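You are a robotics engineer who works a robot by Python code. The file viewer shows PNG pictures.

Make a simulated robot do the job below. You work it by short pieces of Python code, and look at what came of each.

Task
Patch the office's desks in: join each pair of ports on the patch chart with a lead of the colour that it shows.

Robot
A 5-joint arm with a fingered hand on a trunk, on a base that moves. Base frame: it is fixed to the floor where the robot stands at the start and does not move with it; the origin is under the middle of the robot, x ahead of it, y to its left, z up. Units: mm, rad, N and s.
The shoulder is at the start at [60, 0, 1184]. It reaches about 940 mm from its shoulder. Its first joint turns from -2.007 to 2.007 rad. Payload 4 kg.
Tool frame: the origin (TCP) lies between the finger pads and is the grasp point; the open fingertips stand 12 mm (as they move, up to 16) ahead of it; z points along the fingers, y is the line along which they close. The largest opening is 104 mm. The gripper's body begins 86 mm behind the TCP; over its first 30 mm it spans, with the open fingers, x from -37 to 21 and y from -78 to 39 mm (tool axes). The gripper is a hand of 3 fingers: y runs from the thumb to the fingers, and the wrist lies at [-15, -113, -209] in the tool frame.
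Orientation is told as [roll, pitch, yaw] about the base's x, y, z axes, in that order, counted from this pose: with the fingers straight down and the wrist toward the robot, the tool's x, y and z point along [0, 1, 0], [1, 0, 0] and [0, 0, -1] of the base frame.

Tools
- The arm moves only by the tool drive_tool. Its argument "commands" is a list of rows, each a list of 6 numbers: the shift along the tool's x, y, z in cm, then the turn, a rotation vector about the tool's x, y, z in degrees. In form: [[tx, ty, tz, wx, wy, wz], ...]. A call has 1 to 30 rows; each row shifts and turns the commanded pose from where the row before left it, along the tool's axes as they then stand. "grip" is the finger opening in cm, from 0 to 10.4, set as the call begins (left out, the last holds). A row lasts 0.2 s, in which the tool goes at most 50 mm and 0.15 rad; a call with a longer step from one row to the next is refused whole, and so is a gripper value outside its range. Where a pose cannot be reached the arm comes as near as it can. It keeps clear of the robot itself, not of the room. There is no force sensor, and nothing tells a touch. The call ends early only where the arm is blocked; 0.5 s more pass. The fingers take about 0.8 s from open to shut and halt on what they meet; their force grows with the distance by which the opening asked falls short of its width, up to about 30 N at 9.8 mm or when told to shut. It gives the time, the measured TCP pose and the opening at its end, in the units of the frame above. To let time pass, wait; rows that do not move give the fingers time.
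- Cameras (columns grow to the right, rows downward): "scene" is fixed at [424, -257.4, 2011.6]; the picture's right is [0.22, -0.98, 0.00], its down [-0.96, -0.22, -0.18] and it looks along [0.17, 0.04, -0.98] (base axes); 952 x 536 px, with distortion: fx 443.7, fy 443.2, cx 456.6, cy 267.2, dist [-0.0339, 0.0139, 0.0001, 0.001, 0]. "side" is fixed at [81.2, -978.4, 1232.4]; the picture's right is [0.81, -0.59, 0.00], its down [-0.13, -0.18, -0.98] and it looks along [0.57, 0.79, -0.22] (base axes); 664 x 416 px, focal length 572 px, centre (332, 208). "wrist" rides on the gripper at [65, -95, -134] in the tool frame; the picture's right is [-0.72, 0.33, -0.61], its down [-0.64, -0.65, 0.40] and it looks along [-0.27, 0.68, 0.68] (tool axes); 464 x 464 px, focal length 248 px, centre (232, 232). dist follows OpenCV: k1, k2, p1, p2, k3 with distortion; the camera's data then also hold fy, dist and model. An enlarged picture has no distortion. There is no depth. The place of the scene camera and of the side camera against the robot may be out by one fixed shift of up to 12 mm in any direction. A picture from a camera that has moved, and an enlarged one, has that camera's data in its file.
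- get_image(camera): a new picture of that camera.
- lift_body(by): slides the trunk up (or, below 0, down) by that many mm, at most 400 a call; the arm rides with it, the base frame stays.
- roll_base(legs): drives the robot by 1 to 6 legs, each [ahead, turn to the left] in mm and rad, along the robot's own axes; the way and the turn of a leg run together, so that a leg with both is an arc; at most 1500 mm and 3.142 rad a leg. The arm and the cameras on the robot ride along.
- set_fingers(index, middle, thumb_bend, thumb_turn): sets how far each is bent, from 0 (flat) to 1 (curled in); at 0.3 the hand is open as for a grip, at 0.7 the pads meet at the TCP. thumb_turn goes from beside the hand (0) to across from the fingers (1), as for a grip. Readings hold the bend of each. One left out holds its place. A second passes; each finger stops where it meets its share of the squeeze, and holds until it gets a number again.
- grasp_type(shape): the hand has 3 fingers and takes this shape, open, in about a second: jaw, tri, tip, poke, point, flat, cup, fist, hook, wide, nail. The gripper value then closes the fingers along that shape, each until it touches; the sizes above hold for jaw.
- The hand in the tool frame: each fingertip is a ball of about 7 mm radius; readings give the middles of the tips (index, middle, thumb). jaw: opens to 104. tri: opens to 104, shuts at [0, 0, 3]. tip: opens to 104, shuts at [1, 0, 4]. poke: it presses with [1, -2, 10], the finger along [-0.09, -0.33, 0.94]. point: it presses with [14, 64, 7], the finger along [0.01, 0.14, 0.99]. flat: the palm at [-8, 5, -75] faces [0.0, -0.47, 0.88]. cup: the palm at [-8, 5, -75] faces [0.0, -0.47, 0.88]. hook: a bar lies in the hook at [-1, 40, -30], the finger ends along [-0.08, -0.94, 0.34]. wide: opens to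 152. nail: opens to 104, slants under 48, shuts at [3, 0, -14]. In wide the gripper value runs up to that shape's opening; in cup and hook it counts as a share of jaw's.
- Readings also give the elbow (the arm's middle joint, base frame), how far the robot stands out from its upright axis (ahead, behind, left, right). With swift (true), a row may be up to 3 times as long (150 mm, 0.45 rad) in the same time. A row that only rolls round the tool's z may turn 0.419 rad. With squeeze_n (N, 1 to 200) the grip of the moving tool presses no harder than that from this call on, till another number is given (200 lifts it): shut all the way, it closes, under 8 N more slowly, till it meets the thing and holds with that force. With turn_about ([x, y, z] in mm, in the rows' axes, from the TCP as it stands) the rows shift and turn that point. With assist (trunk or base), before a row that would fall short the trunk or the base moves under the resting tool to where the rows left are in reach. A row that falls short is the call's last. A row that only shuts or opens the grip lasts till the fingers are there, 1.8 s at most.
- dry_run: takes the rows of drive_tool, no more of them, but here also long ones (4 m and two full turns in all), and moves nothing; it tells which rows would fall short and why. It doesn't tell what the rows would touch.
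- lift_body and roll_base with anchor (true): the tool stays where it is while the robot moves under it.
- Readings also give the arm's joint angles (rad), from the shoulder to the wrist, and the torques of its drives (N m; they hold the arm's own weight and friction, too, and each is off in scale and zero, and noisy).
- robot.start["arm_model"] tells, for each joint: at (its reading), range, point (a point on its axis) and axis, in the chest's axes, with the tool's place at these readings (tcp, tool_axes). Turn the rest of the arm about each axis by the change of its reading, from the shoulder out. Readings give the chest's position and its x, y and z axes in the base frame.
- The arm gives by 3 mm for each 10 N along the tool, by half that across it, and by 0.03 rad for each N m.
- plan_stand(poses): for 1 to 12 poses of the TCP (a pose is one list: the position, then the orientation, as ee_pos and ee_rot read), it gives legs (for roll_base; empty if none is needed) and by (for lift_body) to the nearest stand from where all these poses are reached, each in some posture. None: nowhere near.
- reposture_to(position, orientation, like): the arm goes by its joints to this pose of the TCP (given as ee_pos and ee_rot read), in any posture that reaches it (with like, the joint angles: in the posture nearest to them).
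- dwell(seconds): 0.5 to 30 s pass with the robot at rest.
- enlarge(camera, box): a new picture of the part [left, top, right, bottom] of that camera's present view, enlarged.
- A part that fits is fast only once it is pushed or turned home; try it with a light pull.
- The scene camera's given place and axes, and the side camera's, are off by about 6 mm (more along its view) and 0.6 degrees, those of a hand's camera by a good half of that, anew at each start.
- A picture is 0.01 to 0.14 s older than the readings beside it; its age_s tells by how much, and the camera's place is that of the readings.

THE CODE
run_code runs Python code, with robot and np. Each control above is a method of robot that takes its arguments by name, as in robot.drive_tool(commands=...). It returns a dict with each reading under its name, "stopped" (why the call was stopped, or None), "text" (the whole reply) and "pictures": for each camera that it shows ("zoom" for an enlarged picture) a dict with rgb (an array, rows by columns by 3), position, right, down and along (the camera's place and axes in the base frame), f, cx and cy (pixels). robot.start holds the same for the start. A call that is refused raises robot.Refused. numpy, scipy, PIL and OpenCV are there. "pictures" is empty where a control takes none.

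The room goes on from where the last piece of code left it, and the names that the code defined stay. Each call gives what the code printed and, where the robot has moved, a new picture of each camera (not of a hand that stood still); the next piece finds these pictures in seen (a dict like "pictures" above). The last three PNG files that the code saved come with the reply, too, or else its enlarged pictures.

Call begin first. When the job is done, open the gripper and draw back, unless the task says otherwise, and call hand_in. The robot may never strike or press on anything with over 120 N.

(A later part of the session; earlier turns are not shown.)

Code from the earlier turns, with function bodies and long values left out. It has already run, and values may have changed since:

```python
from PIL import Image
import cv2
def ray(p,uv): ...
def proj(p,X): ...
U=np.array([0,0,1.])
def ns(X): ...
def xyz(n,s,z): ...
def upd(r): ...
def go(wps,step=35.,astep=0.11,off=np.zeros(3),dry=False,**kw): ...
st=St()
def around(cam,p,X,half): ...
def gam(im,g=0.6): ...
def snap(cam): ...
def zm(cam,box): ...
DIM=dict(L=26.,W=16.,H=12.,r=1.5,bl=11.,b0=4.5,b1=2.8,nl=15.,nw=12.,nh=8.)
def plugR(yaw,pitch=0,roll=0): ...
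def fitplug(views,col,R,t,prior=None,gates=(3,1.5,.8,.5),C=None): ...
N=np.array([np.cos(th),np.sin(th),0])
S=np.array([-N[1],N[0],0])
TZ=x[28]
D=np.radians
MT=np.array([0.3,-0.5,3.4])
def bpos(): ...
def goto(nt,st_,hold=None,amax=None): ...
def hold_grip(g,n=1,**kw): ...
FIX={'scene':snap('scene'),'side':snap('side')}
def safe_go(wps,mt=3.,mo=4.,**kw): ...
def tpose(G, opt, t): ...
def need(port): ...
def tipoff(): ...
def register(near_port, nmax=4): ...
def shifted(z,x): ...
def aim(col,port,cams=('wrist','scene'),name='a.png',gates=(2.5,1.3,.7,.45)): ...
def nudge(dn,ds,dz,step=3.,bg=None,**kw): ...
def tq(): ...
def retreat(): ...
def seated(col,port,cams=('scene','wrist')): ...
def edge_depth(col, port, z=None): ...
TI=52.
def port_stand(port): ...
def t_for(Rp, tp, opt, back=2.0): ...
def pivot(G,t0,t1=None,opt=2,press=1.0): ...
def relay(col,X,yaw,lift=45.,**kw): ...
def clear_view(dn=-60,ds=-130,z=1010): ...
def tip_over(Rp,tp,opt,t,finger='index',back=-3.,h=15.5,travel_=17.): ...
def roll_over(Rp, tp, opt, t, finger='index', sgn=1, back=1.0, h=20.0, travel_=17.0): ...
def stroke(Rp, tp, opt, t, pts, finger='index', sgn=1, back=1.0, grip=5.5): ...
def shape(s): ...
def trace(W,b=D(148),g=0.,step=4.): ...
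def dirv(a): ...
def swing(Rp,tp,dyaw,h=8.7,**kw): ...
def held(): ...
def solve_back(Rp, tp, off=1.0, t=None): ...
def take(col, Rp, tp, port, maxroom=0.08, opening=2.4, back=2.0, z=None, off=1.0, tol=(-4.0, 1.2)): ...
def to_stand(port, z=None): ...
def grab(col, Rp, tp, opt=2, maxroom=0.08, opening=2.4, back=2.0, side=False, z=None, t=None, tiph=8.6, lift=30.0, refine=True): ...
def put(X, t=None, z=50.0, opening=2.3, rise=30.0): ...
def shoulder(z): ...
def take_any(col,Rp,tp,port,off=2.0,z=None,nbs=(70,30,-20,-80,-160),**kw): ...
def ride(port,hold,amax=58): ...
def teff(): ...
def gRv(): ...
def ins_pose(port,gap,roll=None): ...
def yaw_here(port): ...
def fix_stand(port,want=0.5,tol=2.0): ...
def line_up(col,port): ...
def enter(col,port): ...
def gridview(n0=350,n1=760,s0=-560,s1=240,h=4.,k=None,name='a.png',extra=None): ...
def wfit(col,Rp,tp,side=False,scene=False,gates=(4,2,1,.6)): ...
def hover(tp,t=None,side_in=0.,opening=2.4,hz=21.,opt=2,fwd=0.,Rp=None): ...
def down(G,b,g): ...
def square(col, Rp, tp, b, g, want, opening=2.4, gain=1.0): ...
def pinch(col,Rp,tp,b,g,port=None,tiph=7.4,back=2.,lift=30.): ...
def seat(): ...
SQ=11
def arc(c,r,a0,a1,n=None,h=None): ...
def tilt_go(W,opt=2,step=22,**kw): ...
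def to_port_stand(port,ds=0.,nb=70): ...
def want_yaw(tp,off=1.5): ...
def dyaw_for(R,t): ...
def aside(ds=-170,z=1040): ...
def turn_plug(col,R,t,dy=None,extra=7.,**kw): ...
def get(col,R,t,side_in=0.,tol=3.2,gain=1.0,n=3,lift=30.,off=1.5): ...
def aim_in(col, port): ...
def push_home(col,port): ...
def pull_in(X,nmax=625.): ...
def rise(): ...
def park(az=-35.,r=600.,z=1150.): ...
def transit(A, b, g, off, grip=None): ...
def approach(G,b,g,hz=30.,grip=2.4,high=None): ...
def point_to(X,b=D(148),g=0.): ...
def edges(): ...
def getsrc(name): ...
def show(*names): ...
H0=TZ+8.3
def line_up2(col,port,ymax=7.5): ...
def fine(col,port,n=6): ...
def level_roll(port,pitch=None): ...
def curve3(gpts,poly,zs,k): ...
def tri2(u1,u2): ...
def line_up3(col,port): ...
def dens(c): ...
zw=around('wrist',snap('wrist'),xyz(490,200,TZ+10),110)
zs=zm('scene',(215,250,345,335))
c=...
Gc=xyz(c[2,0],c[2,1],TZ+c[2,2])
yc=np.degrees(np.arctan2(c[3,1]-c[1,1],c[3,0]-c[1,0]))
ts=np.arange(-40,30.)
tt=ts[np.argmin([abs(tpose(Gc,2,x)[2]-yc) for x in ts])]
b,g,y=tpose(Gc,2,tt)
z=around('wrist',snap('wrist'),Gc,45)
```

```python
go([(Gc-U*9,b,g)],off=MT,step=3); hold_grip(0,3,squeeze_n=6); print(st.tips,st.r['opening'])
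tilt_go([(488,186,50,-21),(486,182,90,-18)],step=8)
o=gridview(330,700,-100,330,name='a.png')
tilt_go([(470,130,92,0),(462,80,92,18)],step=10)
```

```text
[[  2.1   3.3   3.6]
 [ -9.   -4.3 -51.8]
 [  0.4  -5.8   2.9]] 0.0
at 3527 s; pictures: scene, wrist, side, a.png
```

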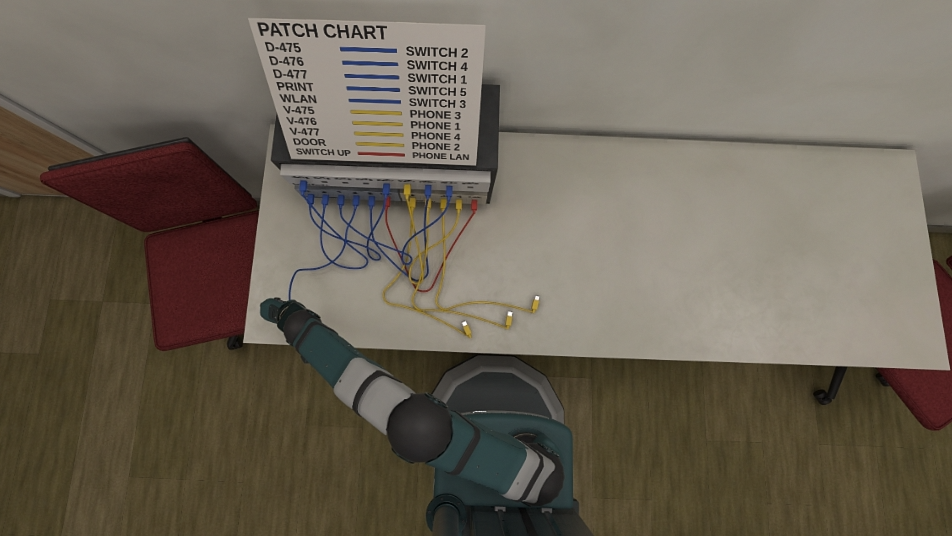

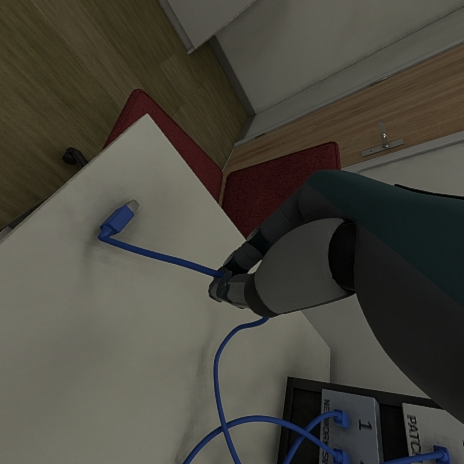

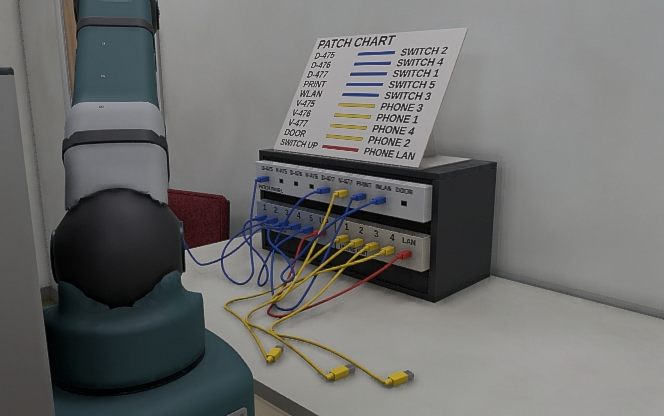

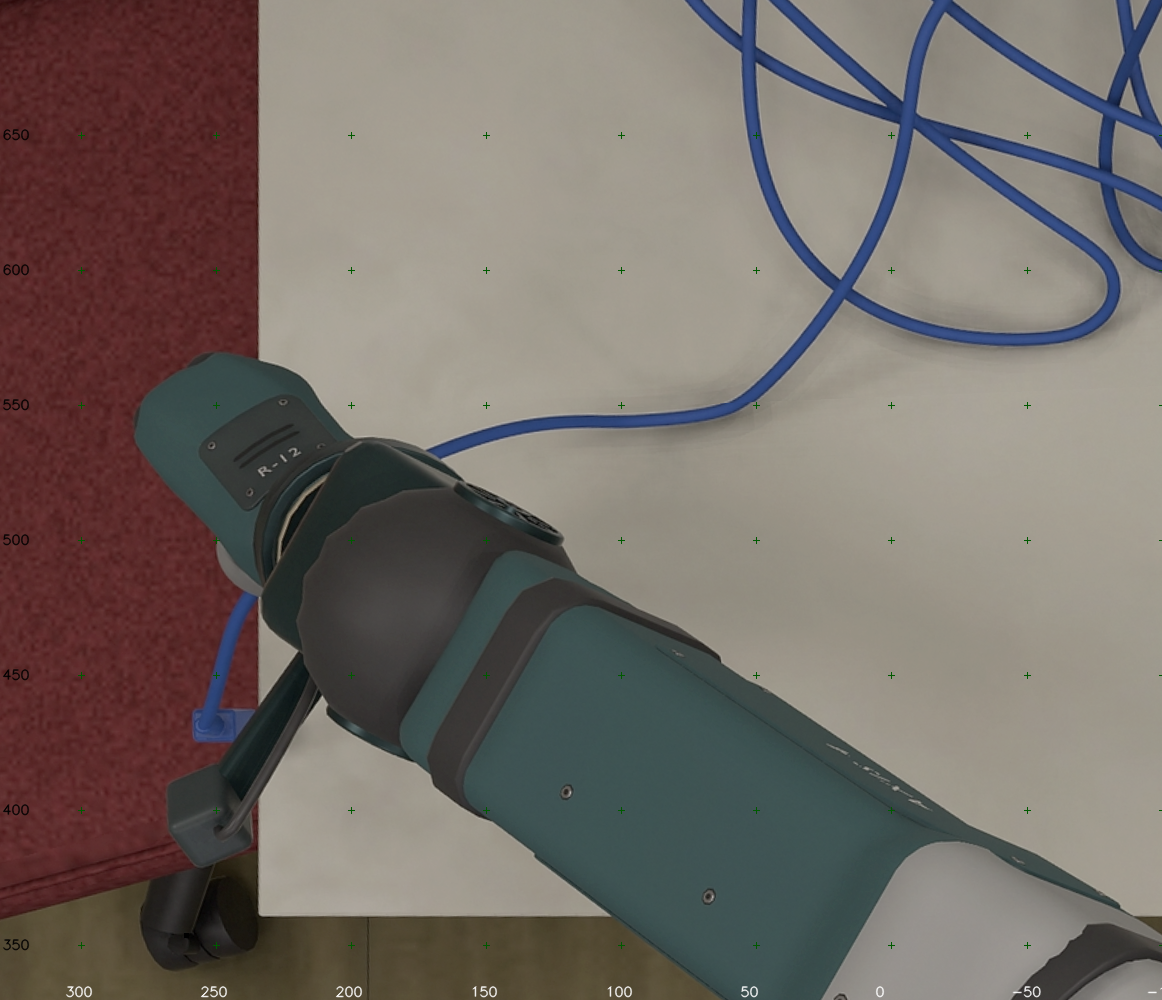

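```python
tilt_go([(470,60,125,25),(490,15,130,40),(530,-10,130,52),(560,-10,130,52)],step=10)
o=gridview(330,700,-300,240,name='a.png')
```

```text
at 3531 s; pictures: scene, wrist, side, a.png
```

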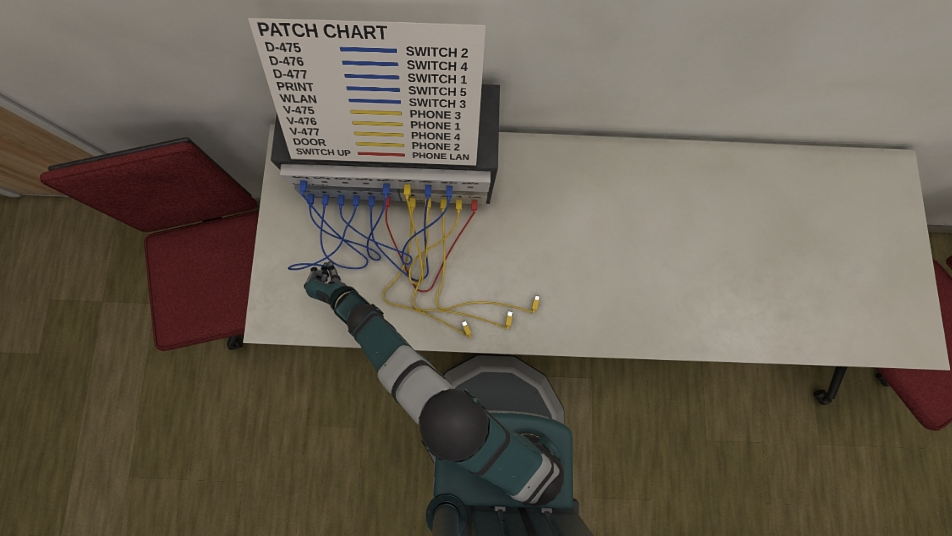

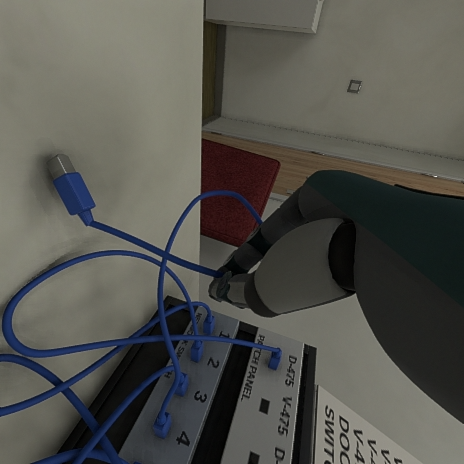

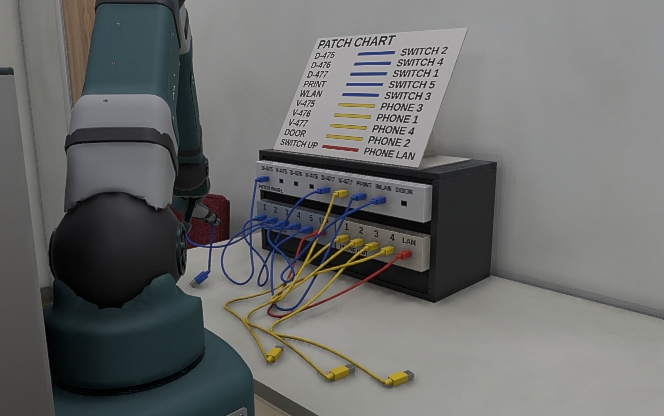

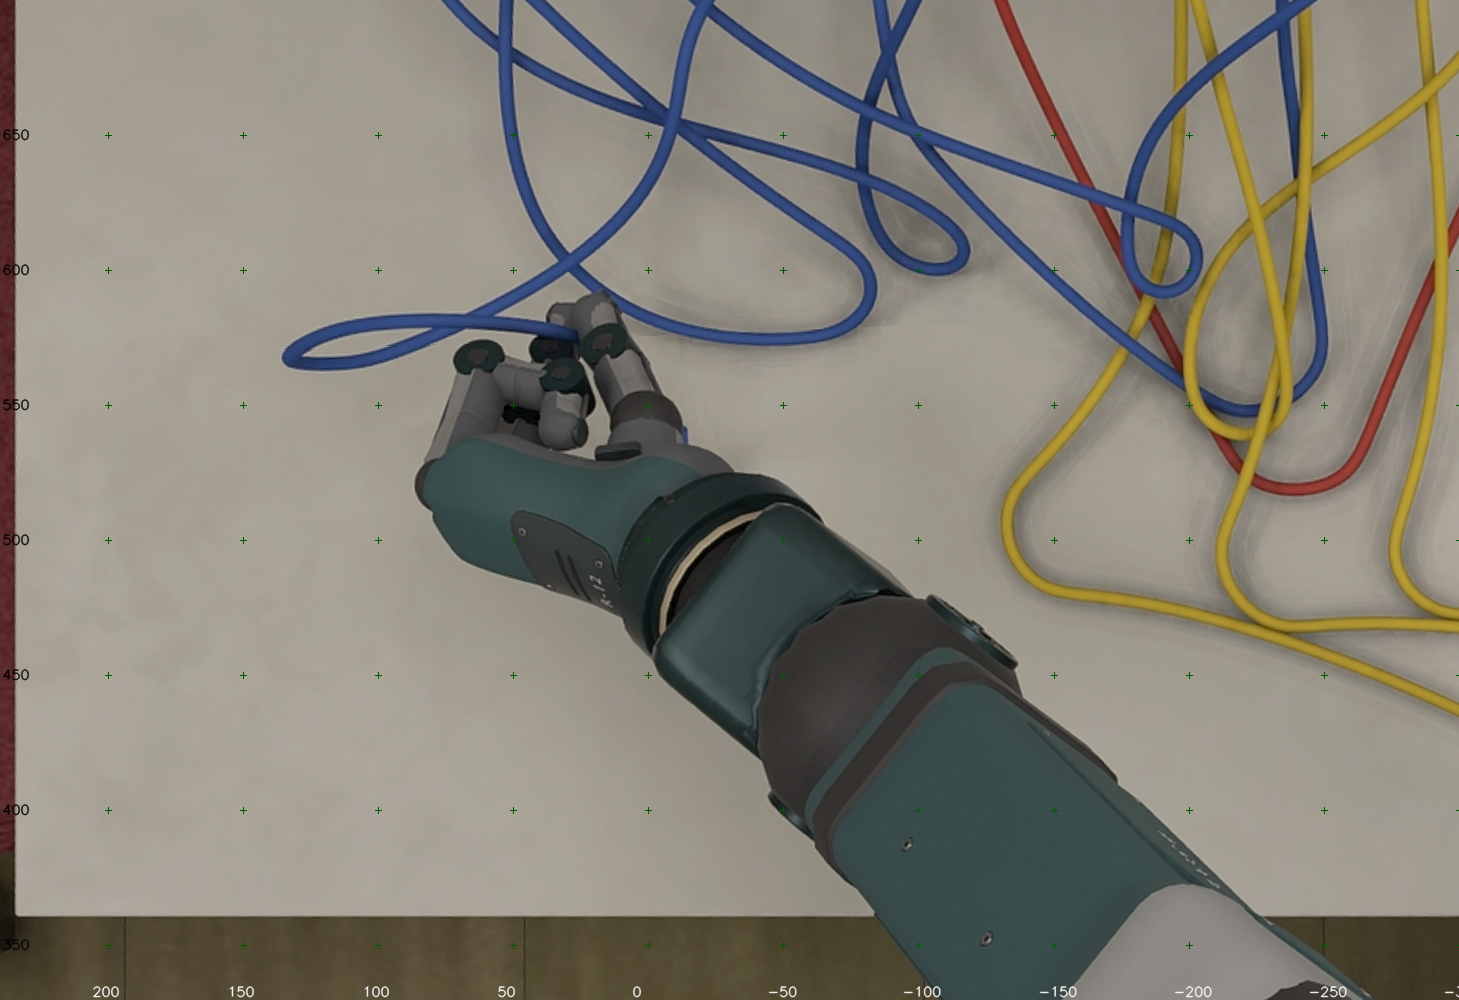

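```python
W_=snap('wrist'); 
def tri_cams(pairs):
    A=np.zeros((3,3)); B=np.zeros(3)
    for c,u in pairs:
        r_=ray(c,np.array(u,float)); o=np.array(c['position']); d=np.array(r_[1] if isinstance(r_,tuple) else r_).reshape(3); d=d/np.linalg.norm(d); P=np.eye(3)-np.outer(d,d); A+=P; B+=P@o
    return np.linalg.solve(A,B)
Jp=tri_cams([(W_,(88,222)),(FIX['side'],(208,271))]); Np=tri_cams([(W_,(57,156)),(FIX['side'],(191,285))]); print(ns(Jp)-[0,0,TZ],ns(Np)-[0,0,TZ],ns(st.p+st.R@MT)-[0,0,TZ])
X=(Jp+Np)/2; z1=around('wrist',W_,X,40); z2=around('side',FIX['side'],X,40)
Image.fromarray(np.hstack([cv2.resize(gam(z1['rgb'],0.7),(600,600)),cv2.resize(gam(z2['rgb'],0.7),(958,600))])).save('a.png')
```

```text
[533.01 -18.99  31.01] [496.83  -7.43   6.89] [558.37 -11.37 128.97]
at 3531 s; pictures: a.png
```

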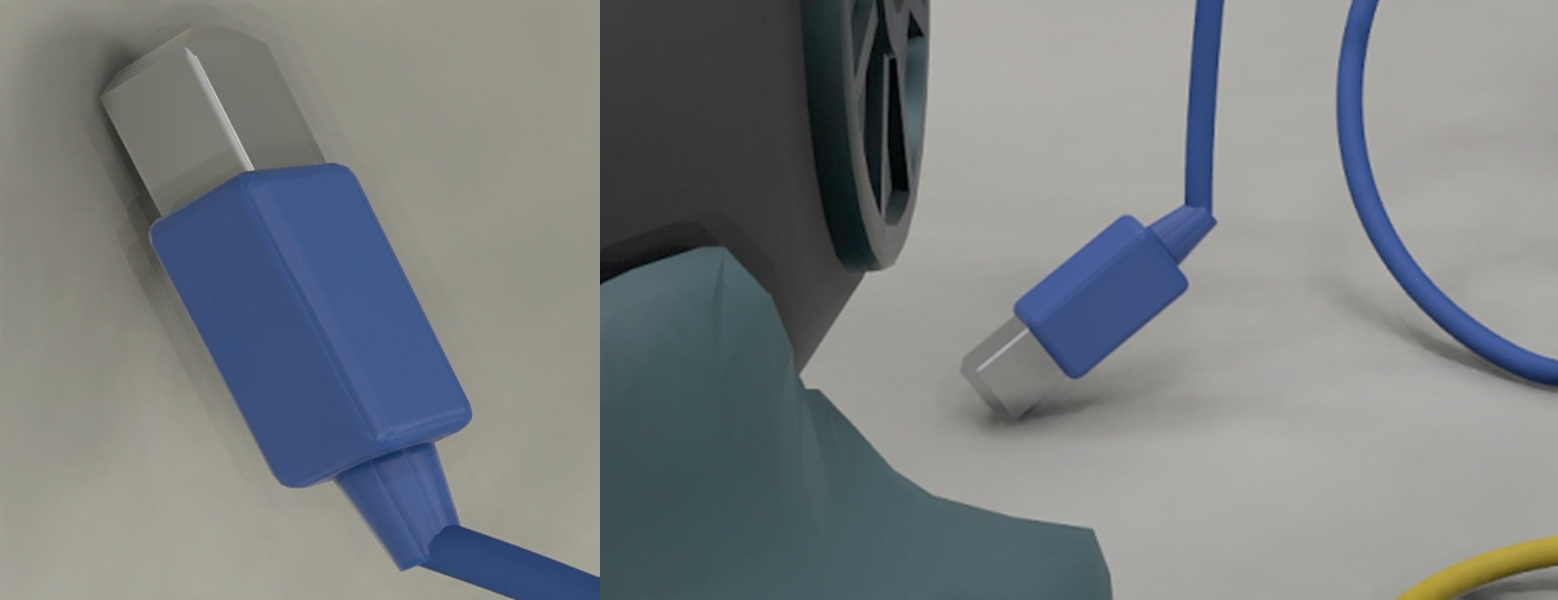

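```python
for nm in ['tilt_go','goto','rise','hold_grip','gridview','swing','dyaw_for','turn_plug','want_yaw']:
    try: show(nm)
    except Exception as e: print(nm,e)
```

```text
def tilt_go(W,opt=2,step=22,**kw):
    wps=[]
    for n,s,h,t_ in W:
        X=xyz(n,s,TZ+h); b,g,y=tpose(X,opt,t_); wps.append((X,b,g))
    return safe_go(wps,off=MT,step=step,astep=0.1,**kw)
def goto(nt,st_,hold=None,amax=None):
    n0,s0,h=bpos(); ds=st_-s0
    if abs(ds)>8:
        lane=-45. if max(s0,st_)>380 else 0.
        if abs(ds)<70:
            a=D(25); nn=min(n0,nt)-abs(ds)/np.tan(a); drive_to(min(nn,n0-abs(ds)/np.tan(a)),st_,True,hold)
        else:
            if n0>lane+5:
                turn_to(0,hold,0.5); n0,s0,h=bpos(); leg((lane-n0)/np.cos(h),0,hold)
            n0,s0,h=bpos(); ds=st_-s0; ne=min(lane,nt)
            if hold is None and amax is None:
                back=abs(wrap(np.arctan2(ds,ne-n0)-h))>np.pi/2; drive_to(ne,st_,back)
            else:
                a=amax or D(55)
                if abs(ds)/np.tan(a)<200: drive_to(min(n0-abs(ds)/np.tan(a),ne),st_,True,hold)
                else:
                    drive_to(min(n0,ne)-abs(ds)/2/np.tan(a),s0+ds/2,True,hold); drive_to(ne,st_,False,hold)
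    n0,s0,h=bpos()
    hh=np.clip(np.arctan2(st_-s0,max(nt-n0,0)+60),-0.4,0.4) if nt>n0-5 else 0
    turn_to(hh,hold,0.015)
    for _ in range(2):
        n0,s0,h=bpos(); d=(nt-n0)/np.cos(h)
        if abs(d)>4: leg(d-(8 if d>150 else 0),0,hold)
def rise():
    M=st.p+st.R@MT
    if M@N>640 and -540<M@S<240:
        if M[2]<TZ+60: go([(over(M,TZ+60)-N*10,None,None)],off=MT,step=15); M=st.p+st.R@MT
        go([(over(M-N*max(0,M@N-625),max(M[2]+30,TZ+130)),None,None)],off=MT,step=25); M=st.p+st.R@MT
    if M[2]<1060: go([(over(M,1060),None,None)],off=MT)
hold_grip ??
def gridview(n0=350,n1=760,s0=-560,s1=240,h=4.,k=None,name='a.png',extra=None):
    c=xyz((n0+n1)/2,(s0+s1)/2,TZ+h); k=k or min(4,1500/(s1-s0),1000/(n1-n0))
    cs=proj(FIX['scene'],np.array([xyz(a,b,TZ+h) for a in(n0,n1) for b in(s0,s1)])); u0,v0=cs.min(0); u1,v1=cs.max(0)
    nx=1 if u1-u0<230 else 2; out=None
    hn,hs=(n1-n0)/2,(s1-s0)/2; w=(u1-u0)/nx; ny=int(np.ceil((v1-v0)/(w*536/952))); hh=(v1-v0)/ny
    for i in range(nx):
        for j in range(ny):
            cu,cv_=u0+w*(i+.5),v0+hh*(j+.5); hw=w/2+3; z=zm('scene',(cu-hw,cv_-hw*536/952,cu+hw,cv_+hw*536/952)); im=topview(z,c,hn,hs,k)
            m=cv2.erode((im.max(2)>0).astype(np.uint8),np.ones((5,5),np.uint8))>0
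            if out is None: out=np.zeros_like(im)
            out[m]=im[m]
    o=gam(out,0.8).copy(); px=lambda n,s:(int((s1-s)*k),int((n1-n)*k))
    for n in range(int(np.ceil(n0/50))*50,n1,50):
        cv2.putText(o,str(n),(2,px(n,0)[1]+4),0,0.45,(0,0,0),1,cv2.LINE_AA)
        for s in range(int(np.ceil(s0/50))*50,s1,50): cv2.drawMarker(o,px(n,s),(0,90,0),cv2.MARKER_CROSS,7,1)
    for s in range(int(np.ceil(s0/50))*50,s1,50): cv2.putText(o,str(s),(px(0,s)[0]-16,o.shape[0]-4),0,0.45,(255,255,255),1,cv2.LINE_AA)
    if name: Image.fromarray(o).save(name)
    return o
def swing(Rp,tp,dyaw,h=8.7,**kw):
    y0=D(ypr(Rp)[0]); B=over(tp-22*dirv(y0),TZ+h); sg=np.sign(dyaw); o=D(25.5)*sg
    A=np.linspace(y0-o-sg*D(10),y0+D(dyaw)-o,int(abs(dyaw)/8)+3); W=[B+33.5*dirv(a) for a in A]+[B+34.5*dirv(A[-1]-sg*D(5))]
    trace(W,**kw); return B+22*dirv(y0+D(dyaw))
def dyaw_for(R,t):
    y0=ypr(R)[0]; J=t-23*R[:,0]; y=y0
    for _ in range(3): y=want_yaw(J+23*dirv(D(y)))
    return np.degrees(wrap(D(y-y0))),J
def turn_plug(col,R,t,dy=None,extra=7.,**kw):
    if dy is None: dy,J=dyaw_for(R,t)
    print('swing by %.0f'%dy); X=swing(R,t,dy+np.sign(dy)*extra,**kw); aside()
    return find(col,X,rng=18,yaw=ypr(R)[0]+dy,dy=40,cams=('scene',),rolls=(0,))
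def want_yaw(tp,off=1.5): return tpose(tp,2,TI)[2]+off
at 3531 s; pictures: none, as the robot has not moved
```

```python
for nm in ['safe_go','tpose','setgrip','grip','get','aside','park','around','snap']:
    try: show(nm)
    except Exception as e: print(nm,e)
import inspect
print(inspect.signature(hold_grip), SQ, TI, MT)
```

```text
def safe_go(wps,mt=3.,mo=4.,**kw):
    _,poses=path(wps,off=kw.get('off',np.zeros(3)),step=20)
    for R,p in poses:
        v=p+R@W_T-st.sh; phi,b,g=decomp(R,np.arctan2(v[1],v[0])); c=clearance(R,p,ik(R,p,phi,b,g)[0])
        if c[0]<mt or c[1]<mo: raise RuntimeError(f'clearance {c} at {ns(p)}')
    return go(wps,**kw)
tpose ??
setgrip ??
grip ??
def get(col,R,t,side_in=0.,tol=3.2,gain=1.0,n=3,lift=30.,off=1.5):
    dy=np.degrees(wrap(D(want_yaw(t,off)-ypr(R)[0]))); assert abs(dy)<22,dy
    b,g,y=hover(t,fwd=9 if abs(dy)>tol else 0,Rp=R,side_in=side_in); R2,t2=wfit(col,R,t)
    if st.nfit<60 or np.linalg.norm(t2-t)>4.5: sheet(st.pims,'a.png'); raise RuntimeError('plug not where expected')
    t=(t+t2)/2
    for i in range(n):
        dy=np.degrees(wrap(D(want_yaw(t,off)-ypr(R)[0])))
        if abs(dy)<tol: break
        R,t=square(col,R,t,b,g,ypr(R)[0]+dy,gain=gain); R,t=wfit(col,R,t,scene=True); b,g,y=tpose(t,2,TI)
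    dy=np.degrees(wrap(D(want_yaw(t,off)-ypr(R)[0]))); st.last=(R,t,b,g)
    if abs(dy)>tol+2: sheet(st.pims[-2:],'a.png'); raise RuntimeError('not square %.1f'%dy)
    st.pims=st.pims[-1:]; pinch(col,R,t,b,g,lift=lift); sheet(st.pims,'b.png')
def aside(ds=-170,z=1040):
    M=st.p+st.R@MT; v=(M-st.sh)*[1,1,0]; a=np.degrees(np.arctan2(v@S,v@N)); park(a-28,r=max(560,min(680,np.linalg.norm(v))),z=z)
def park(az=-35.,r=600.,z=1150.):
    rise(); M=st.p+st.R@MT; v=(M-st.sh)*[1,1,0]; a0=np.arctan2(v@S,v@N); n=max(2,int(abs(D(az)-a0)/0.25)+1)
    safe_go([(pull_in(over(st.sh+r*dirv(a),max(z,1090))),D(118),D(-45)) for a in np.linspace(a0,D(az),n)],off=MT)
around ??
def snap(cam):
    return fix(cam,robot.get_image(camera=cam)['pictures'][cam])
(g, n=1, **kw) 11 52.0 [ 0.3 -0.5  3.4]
at 3531 s; pictures: none, as the robot has not moved
```

```python
o=gridview(350,760,-620,240,name='a.png')
z=robot.get_image(camera='side'); Image.fromarray(z['pictures']['side']['rgb']).save('b.png')
z=robot.get_image(camera='wrist'); Image.fromarray(z['pictures']['wrist']['rgb']).save('c.png')
print(ns(st.p+st.R@MT), bpos())
```

```text
[558.37 -11.37 948.88] (np.float64(70.88641589203003), np.float64(-499.358073972958), np.float64(0.00326713621682595))
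at 3531 s; pictures: a.png, b.png, c.png
```

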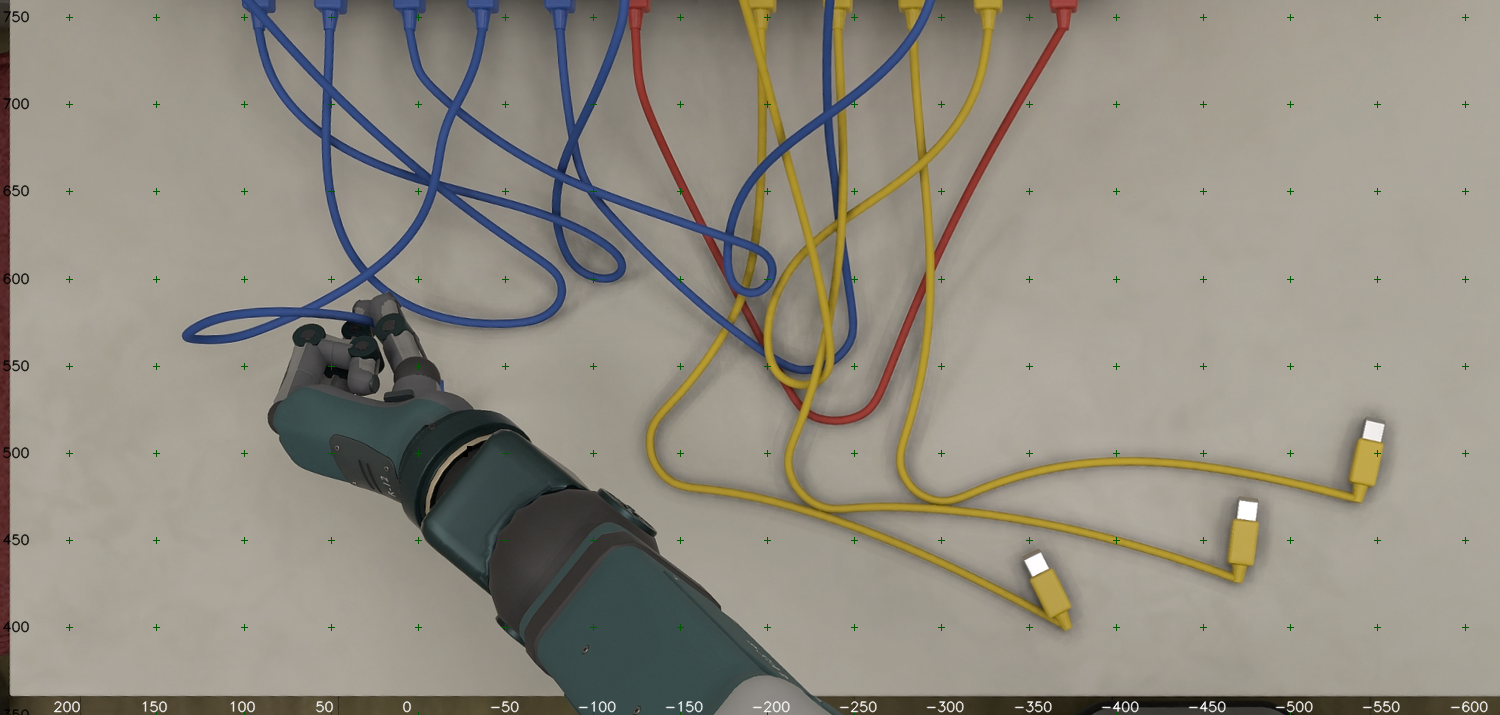

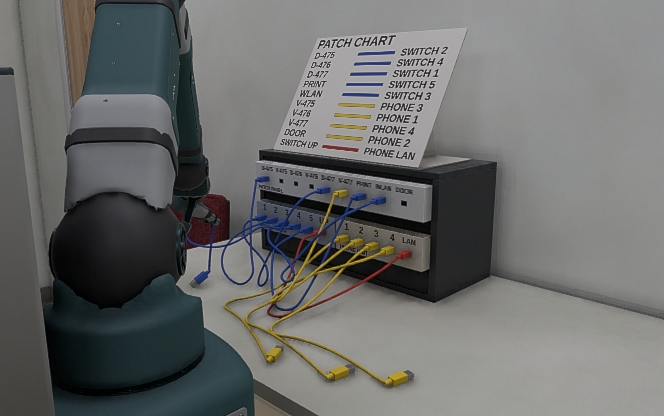

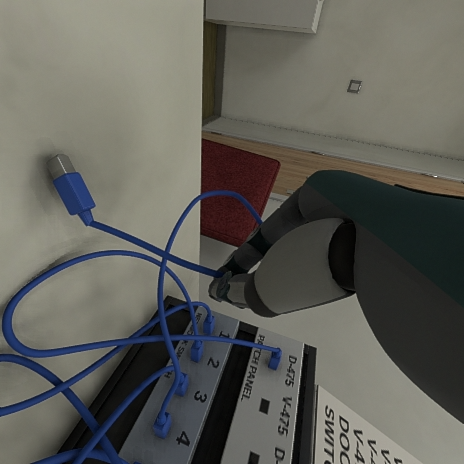

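```python
tilt_go([(555,-14,155,52),(535,-50,160,52),(515,-75,160,52)],step=10)
robot.dwell(seconds=1.0)
print(ns(st.p+st.R@MT))
a=zm('side',(150,170,330,330)); b=snap('wrist')
Image.fromarray(a['rgb']).save('a.png'); Image.fromarray(b['rgb']).resize((928,928)).save('b.png')
```

```text
[516.81 -75.8  980.07]
at 3535 s; pictures: scene, wrist, side, a.png, b.png
```

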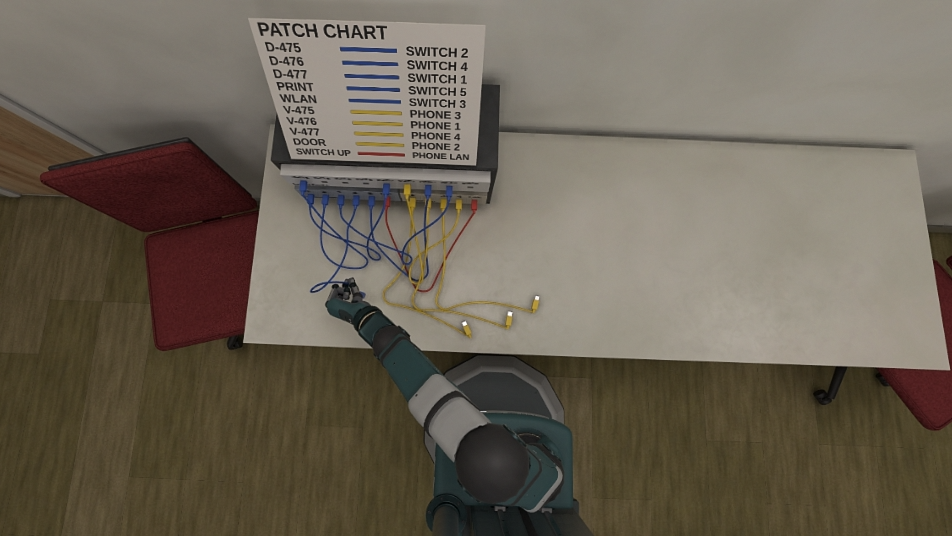

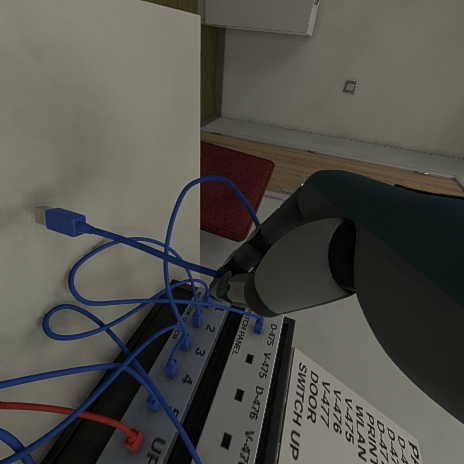

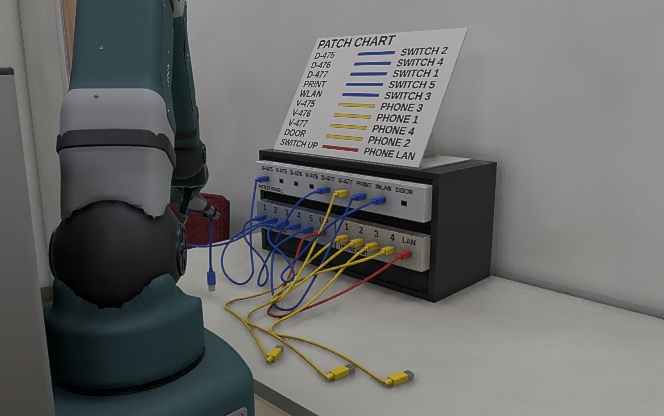

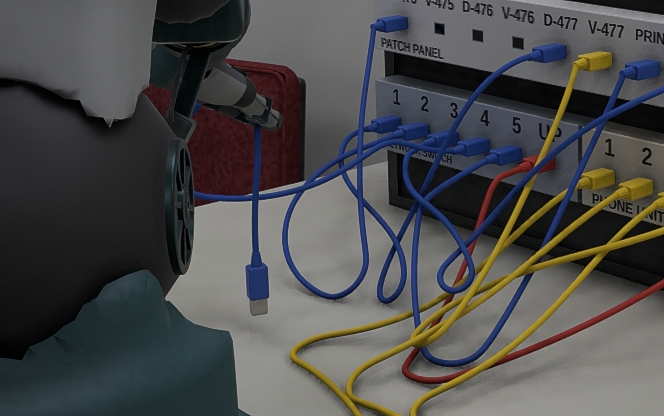

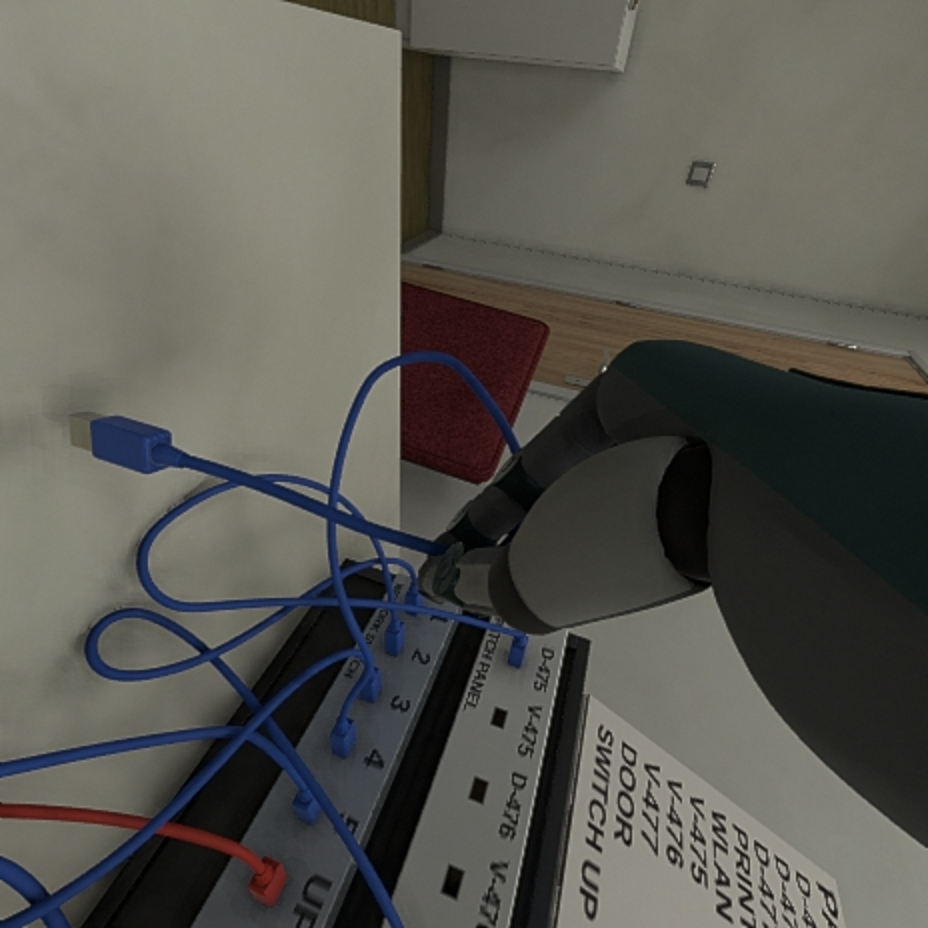

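```python
for nm in ['tri_cams','find','trace','hover','wfit','pinch']:
    try: show(nm)
    except Exception as e: print(nm,e)
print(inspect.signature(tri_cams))
w=zm('wrist',(10,170,130,290)); Image.fromarray(gam(w['rgb'],0.7)).resize((928,928)).save('b.png')
a2=zm('side',(190,260,240,300)); Image.fromarray(gam(a2['rgb'],0.7)).save('a.png')
```

```text
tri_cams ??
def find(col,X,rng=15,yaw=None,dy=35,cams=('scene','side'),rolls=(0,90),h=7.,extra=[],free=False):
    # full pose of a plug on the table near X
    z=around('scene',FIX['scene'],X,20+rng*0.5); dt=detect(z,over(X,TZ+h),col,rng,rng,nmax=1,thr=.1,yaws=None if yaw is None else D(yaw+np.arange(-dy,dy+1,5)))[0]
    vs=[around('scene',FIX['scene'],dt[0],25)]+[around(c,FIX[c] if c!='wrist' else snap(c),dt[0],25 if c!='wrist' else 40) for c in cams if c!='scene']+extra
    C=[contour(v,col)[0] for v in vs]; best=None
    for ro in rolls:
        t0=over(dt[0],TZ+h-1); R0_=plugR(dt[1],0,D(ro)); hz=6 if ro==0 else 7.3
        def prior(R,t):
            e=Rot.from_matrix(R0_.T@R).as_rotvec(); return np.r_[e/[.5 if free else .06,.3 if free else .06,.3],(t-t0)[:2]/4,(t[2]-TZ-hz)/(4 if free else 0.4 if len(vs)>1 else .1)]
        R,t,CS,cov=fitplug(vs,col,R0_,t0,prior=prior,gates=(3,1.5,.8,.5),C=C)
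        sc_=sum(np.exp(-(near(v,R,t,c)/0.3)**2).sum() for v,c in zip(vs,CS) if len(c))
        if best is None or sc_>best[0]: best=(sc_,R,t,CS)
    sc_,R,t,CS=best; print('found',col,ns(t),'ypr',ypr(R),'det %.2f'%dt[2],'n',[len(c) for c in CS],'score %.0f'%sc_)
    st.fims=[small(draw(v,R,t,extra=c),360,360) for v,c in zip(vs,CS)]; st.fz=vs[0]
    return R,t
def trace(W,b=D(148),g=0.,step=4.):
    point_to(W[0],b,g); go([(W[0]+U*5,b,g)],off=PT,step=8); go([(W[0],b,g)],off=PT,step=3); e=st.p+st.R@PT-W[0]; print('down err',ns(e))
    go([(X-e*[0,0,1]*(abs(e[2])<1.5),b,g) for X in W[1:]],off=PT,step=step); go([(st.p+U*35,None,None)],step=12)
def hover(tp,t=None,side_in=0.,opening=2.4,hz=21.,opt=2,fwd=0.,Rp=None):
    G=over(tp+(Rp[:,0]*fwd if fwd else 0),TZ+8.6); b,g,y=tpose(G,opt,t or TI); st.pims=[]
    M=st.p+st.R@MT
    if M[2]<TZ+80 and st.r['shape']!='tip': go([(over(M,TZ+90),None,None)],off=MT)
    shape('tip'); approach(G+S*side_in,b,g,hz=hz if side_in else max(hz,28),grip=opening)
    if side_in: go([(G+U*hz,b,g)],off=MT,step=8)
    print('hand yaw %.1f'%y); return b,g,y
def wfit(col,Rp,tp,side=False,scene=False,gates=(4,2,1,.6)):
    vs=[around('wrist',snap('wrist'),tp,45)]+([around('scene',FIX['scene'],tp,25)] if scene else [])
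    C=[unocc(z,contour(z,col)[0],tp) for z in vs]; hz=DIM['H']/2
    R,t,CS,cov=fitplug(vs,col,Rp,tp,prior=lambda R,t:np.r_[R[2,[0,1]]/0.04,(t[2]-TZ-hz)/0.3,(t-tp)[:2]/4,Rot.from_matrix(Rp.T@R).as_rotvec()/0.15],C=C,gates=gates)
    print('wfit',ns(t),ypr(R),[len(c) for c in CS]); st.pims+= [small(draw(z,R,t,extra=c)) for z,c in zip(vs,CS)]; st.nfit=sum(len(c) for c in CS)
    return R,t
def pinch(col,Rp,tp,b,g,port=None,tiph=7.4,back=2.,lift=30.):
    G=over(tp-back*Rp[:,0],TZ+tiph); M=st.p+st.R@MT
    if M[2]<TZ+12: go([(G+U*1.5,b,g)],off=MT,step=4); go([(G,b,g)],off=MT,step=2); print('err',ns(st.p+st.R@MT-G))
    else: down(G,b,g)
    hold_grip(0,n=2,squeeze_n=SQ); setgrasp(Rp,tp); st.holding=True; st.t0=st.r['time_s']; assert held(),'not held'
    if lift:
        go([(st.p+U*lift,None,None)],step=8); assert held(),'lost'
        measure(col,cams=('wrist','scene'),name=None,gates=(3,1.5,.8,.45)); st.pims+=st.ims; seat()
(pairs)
at 3535 s; pictures: b.png, a.png
```

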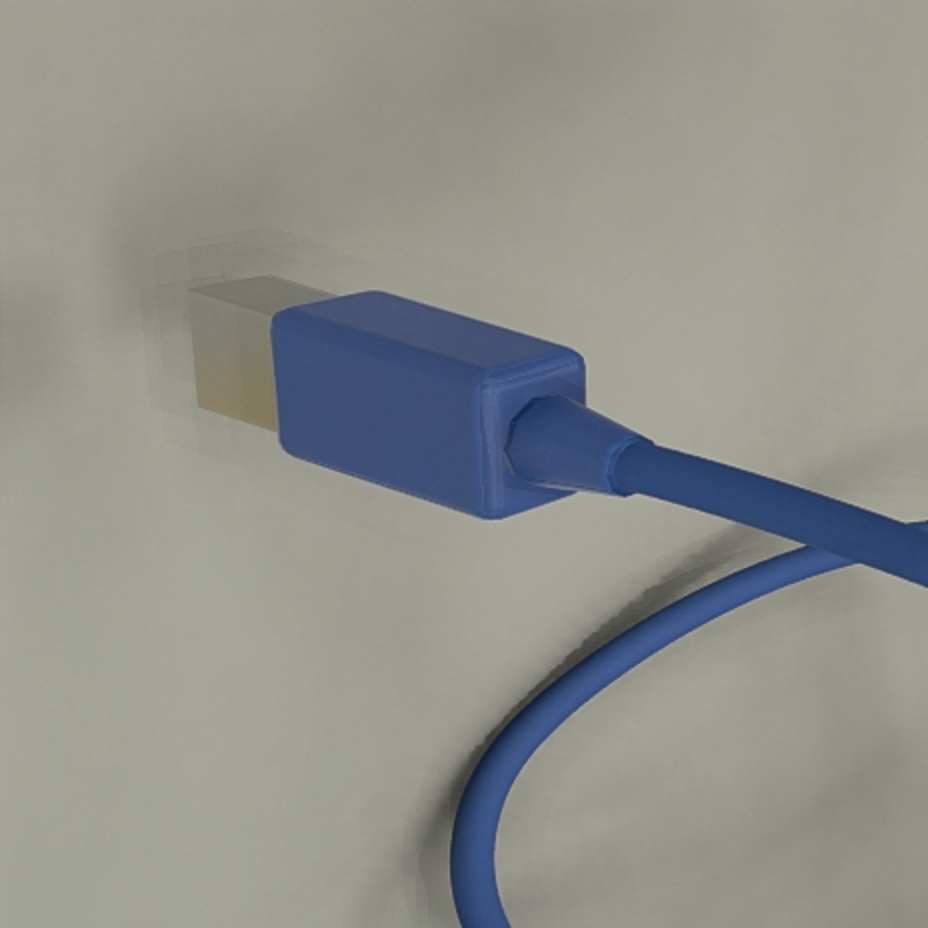

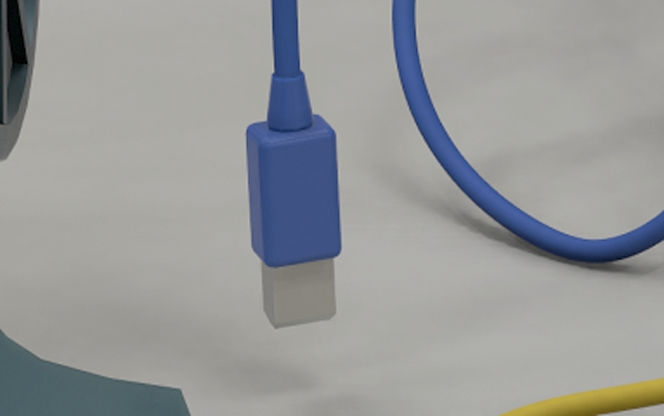

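```python
w['rgb'].shape
sc_=w['rgb'].shape[0]/928
try:
    J=tri_cams([(w,(635*sc_,465*sc_)),(a2,(288,74))]); print(J)
except Exception as e: print('err',e)
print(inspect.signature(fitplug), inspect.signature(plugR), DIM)
print(N,S)
```

```text
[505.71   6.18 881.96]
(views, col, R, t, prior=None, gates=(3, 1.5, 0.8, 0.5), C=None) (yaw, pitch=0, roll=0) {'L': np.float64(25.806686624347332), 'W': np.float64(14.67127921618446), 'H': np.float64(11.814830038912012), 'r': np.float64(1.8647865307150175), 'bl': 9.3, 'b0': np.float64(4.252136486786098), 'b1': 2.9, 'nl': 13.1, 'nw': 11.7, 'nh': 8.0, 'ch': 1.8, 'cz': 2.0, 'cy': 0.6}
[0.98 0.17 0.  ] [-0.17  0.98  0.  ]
at 3535 s; pictures: none, as the robot has not moved
```

```python
print(ns(J))
tilt_go([(503,-82,158,52)],step=6); robot.dwell(seconds=0.6)
W=[(503,-82,147,52)]+[(503,-82+48*np.sin(D(a))+a*0.15,98+4+44*np.cos(D(a)),52) for a in (15,30,45,60,75,90)]
tilt_go(W,step=5)
print(ns(st.p+st.R@MT))
a=zm('side',(150,190,310,330)); b=snap('wrist')
Image.fromarray(a['rgb']).save('a.png'); Image.fromarray(b['rgb']).resize((928,928)).save('b.png')
```

```text
[499.17 -81.29 881.96]
[504.16 -20.49 923.88]
at 3541 s; pictures: scene, wrist, side, a.png, b.png
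```

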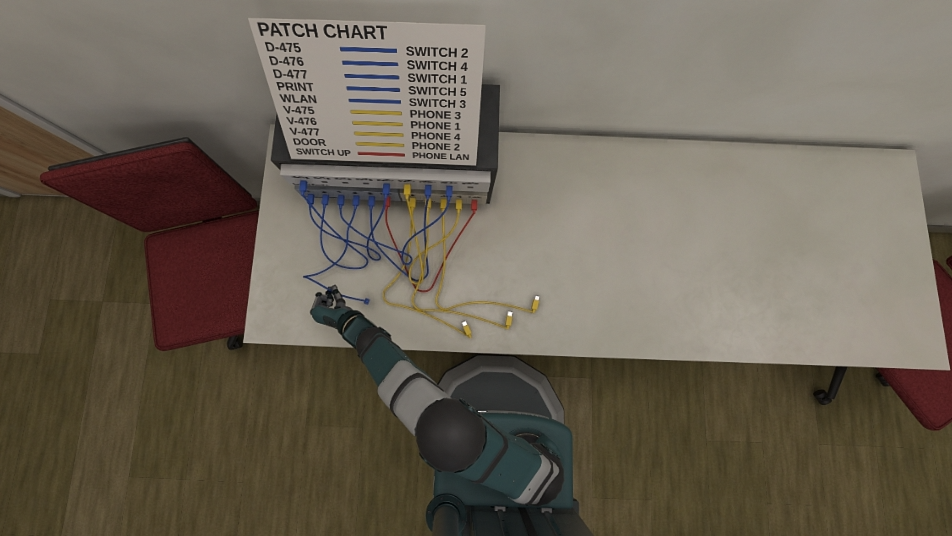

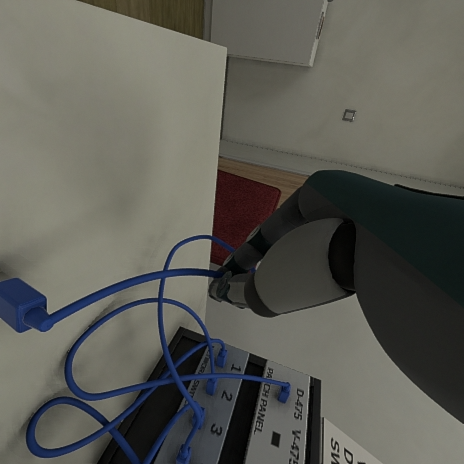

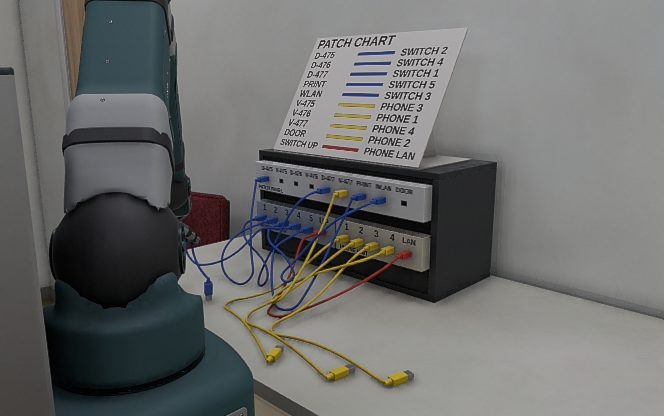

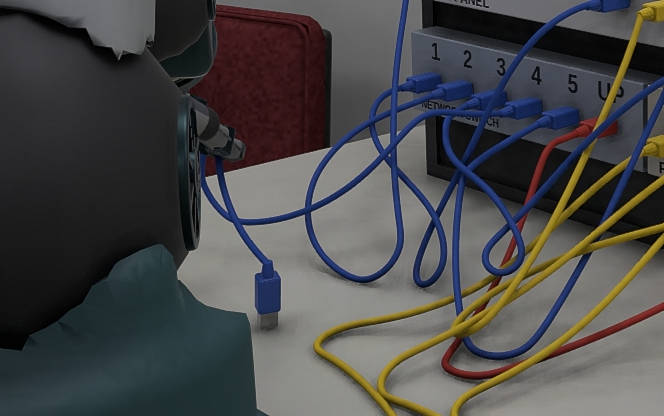

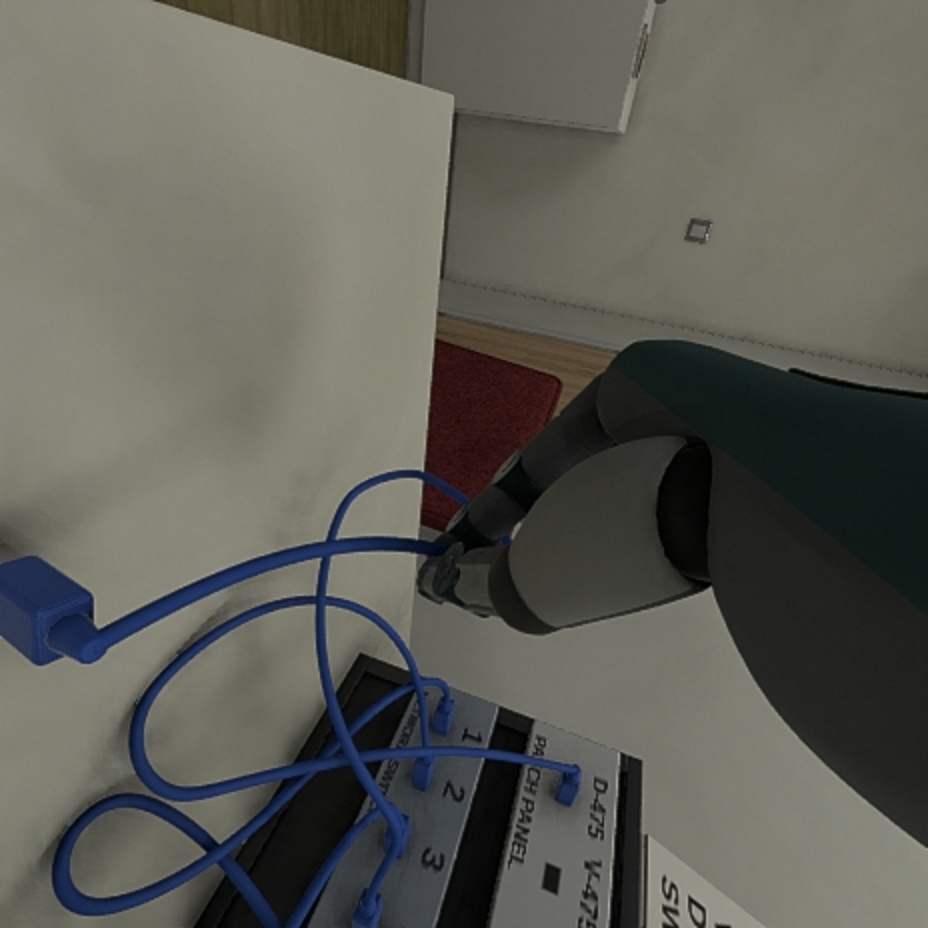

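```python
tilt_go([(504,-5,95,52),(504,12,85,52)],step=4)
print(ns(st.p+st.R@MT))
o=gridview(350,660,-250,240,name='a.png')
b=snap('wrist'); Image.fromarray(b['rgb']).resize((928,928)).save('b.png')
```

```text
[505.09  12.71 904.07]
at 3543 s; pictures: scene, wrist, side, a.png, b.png
```

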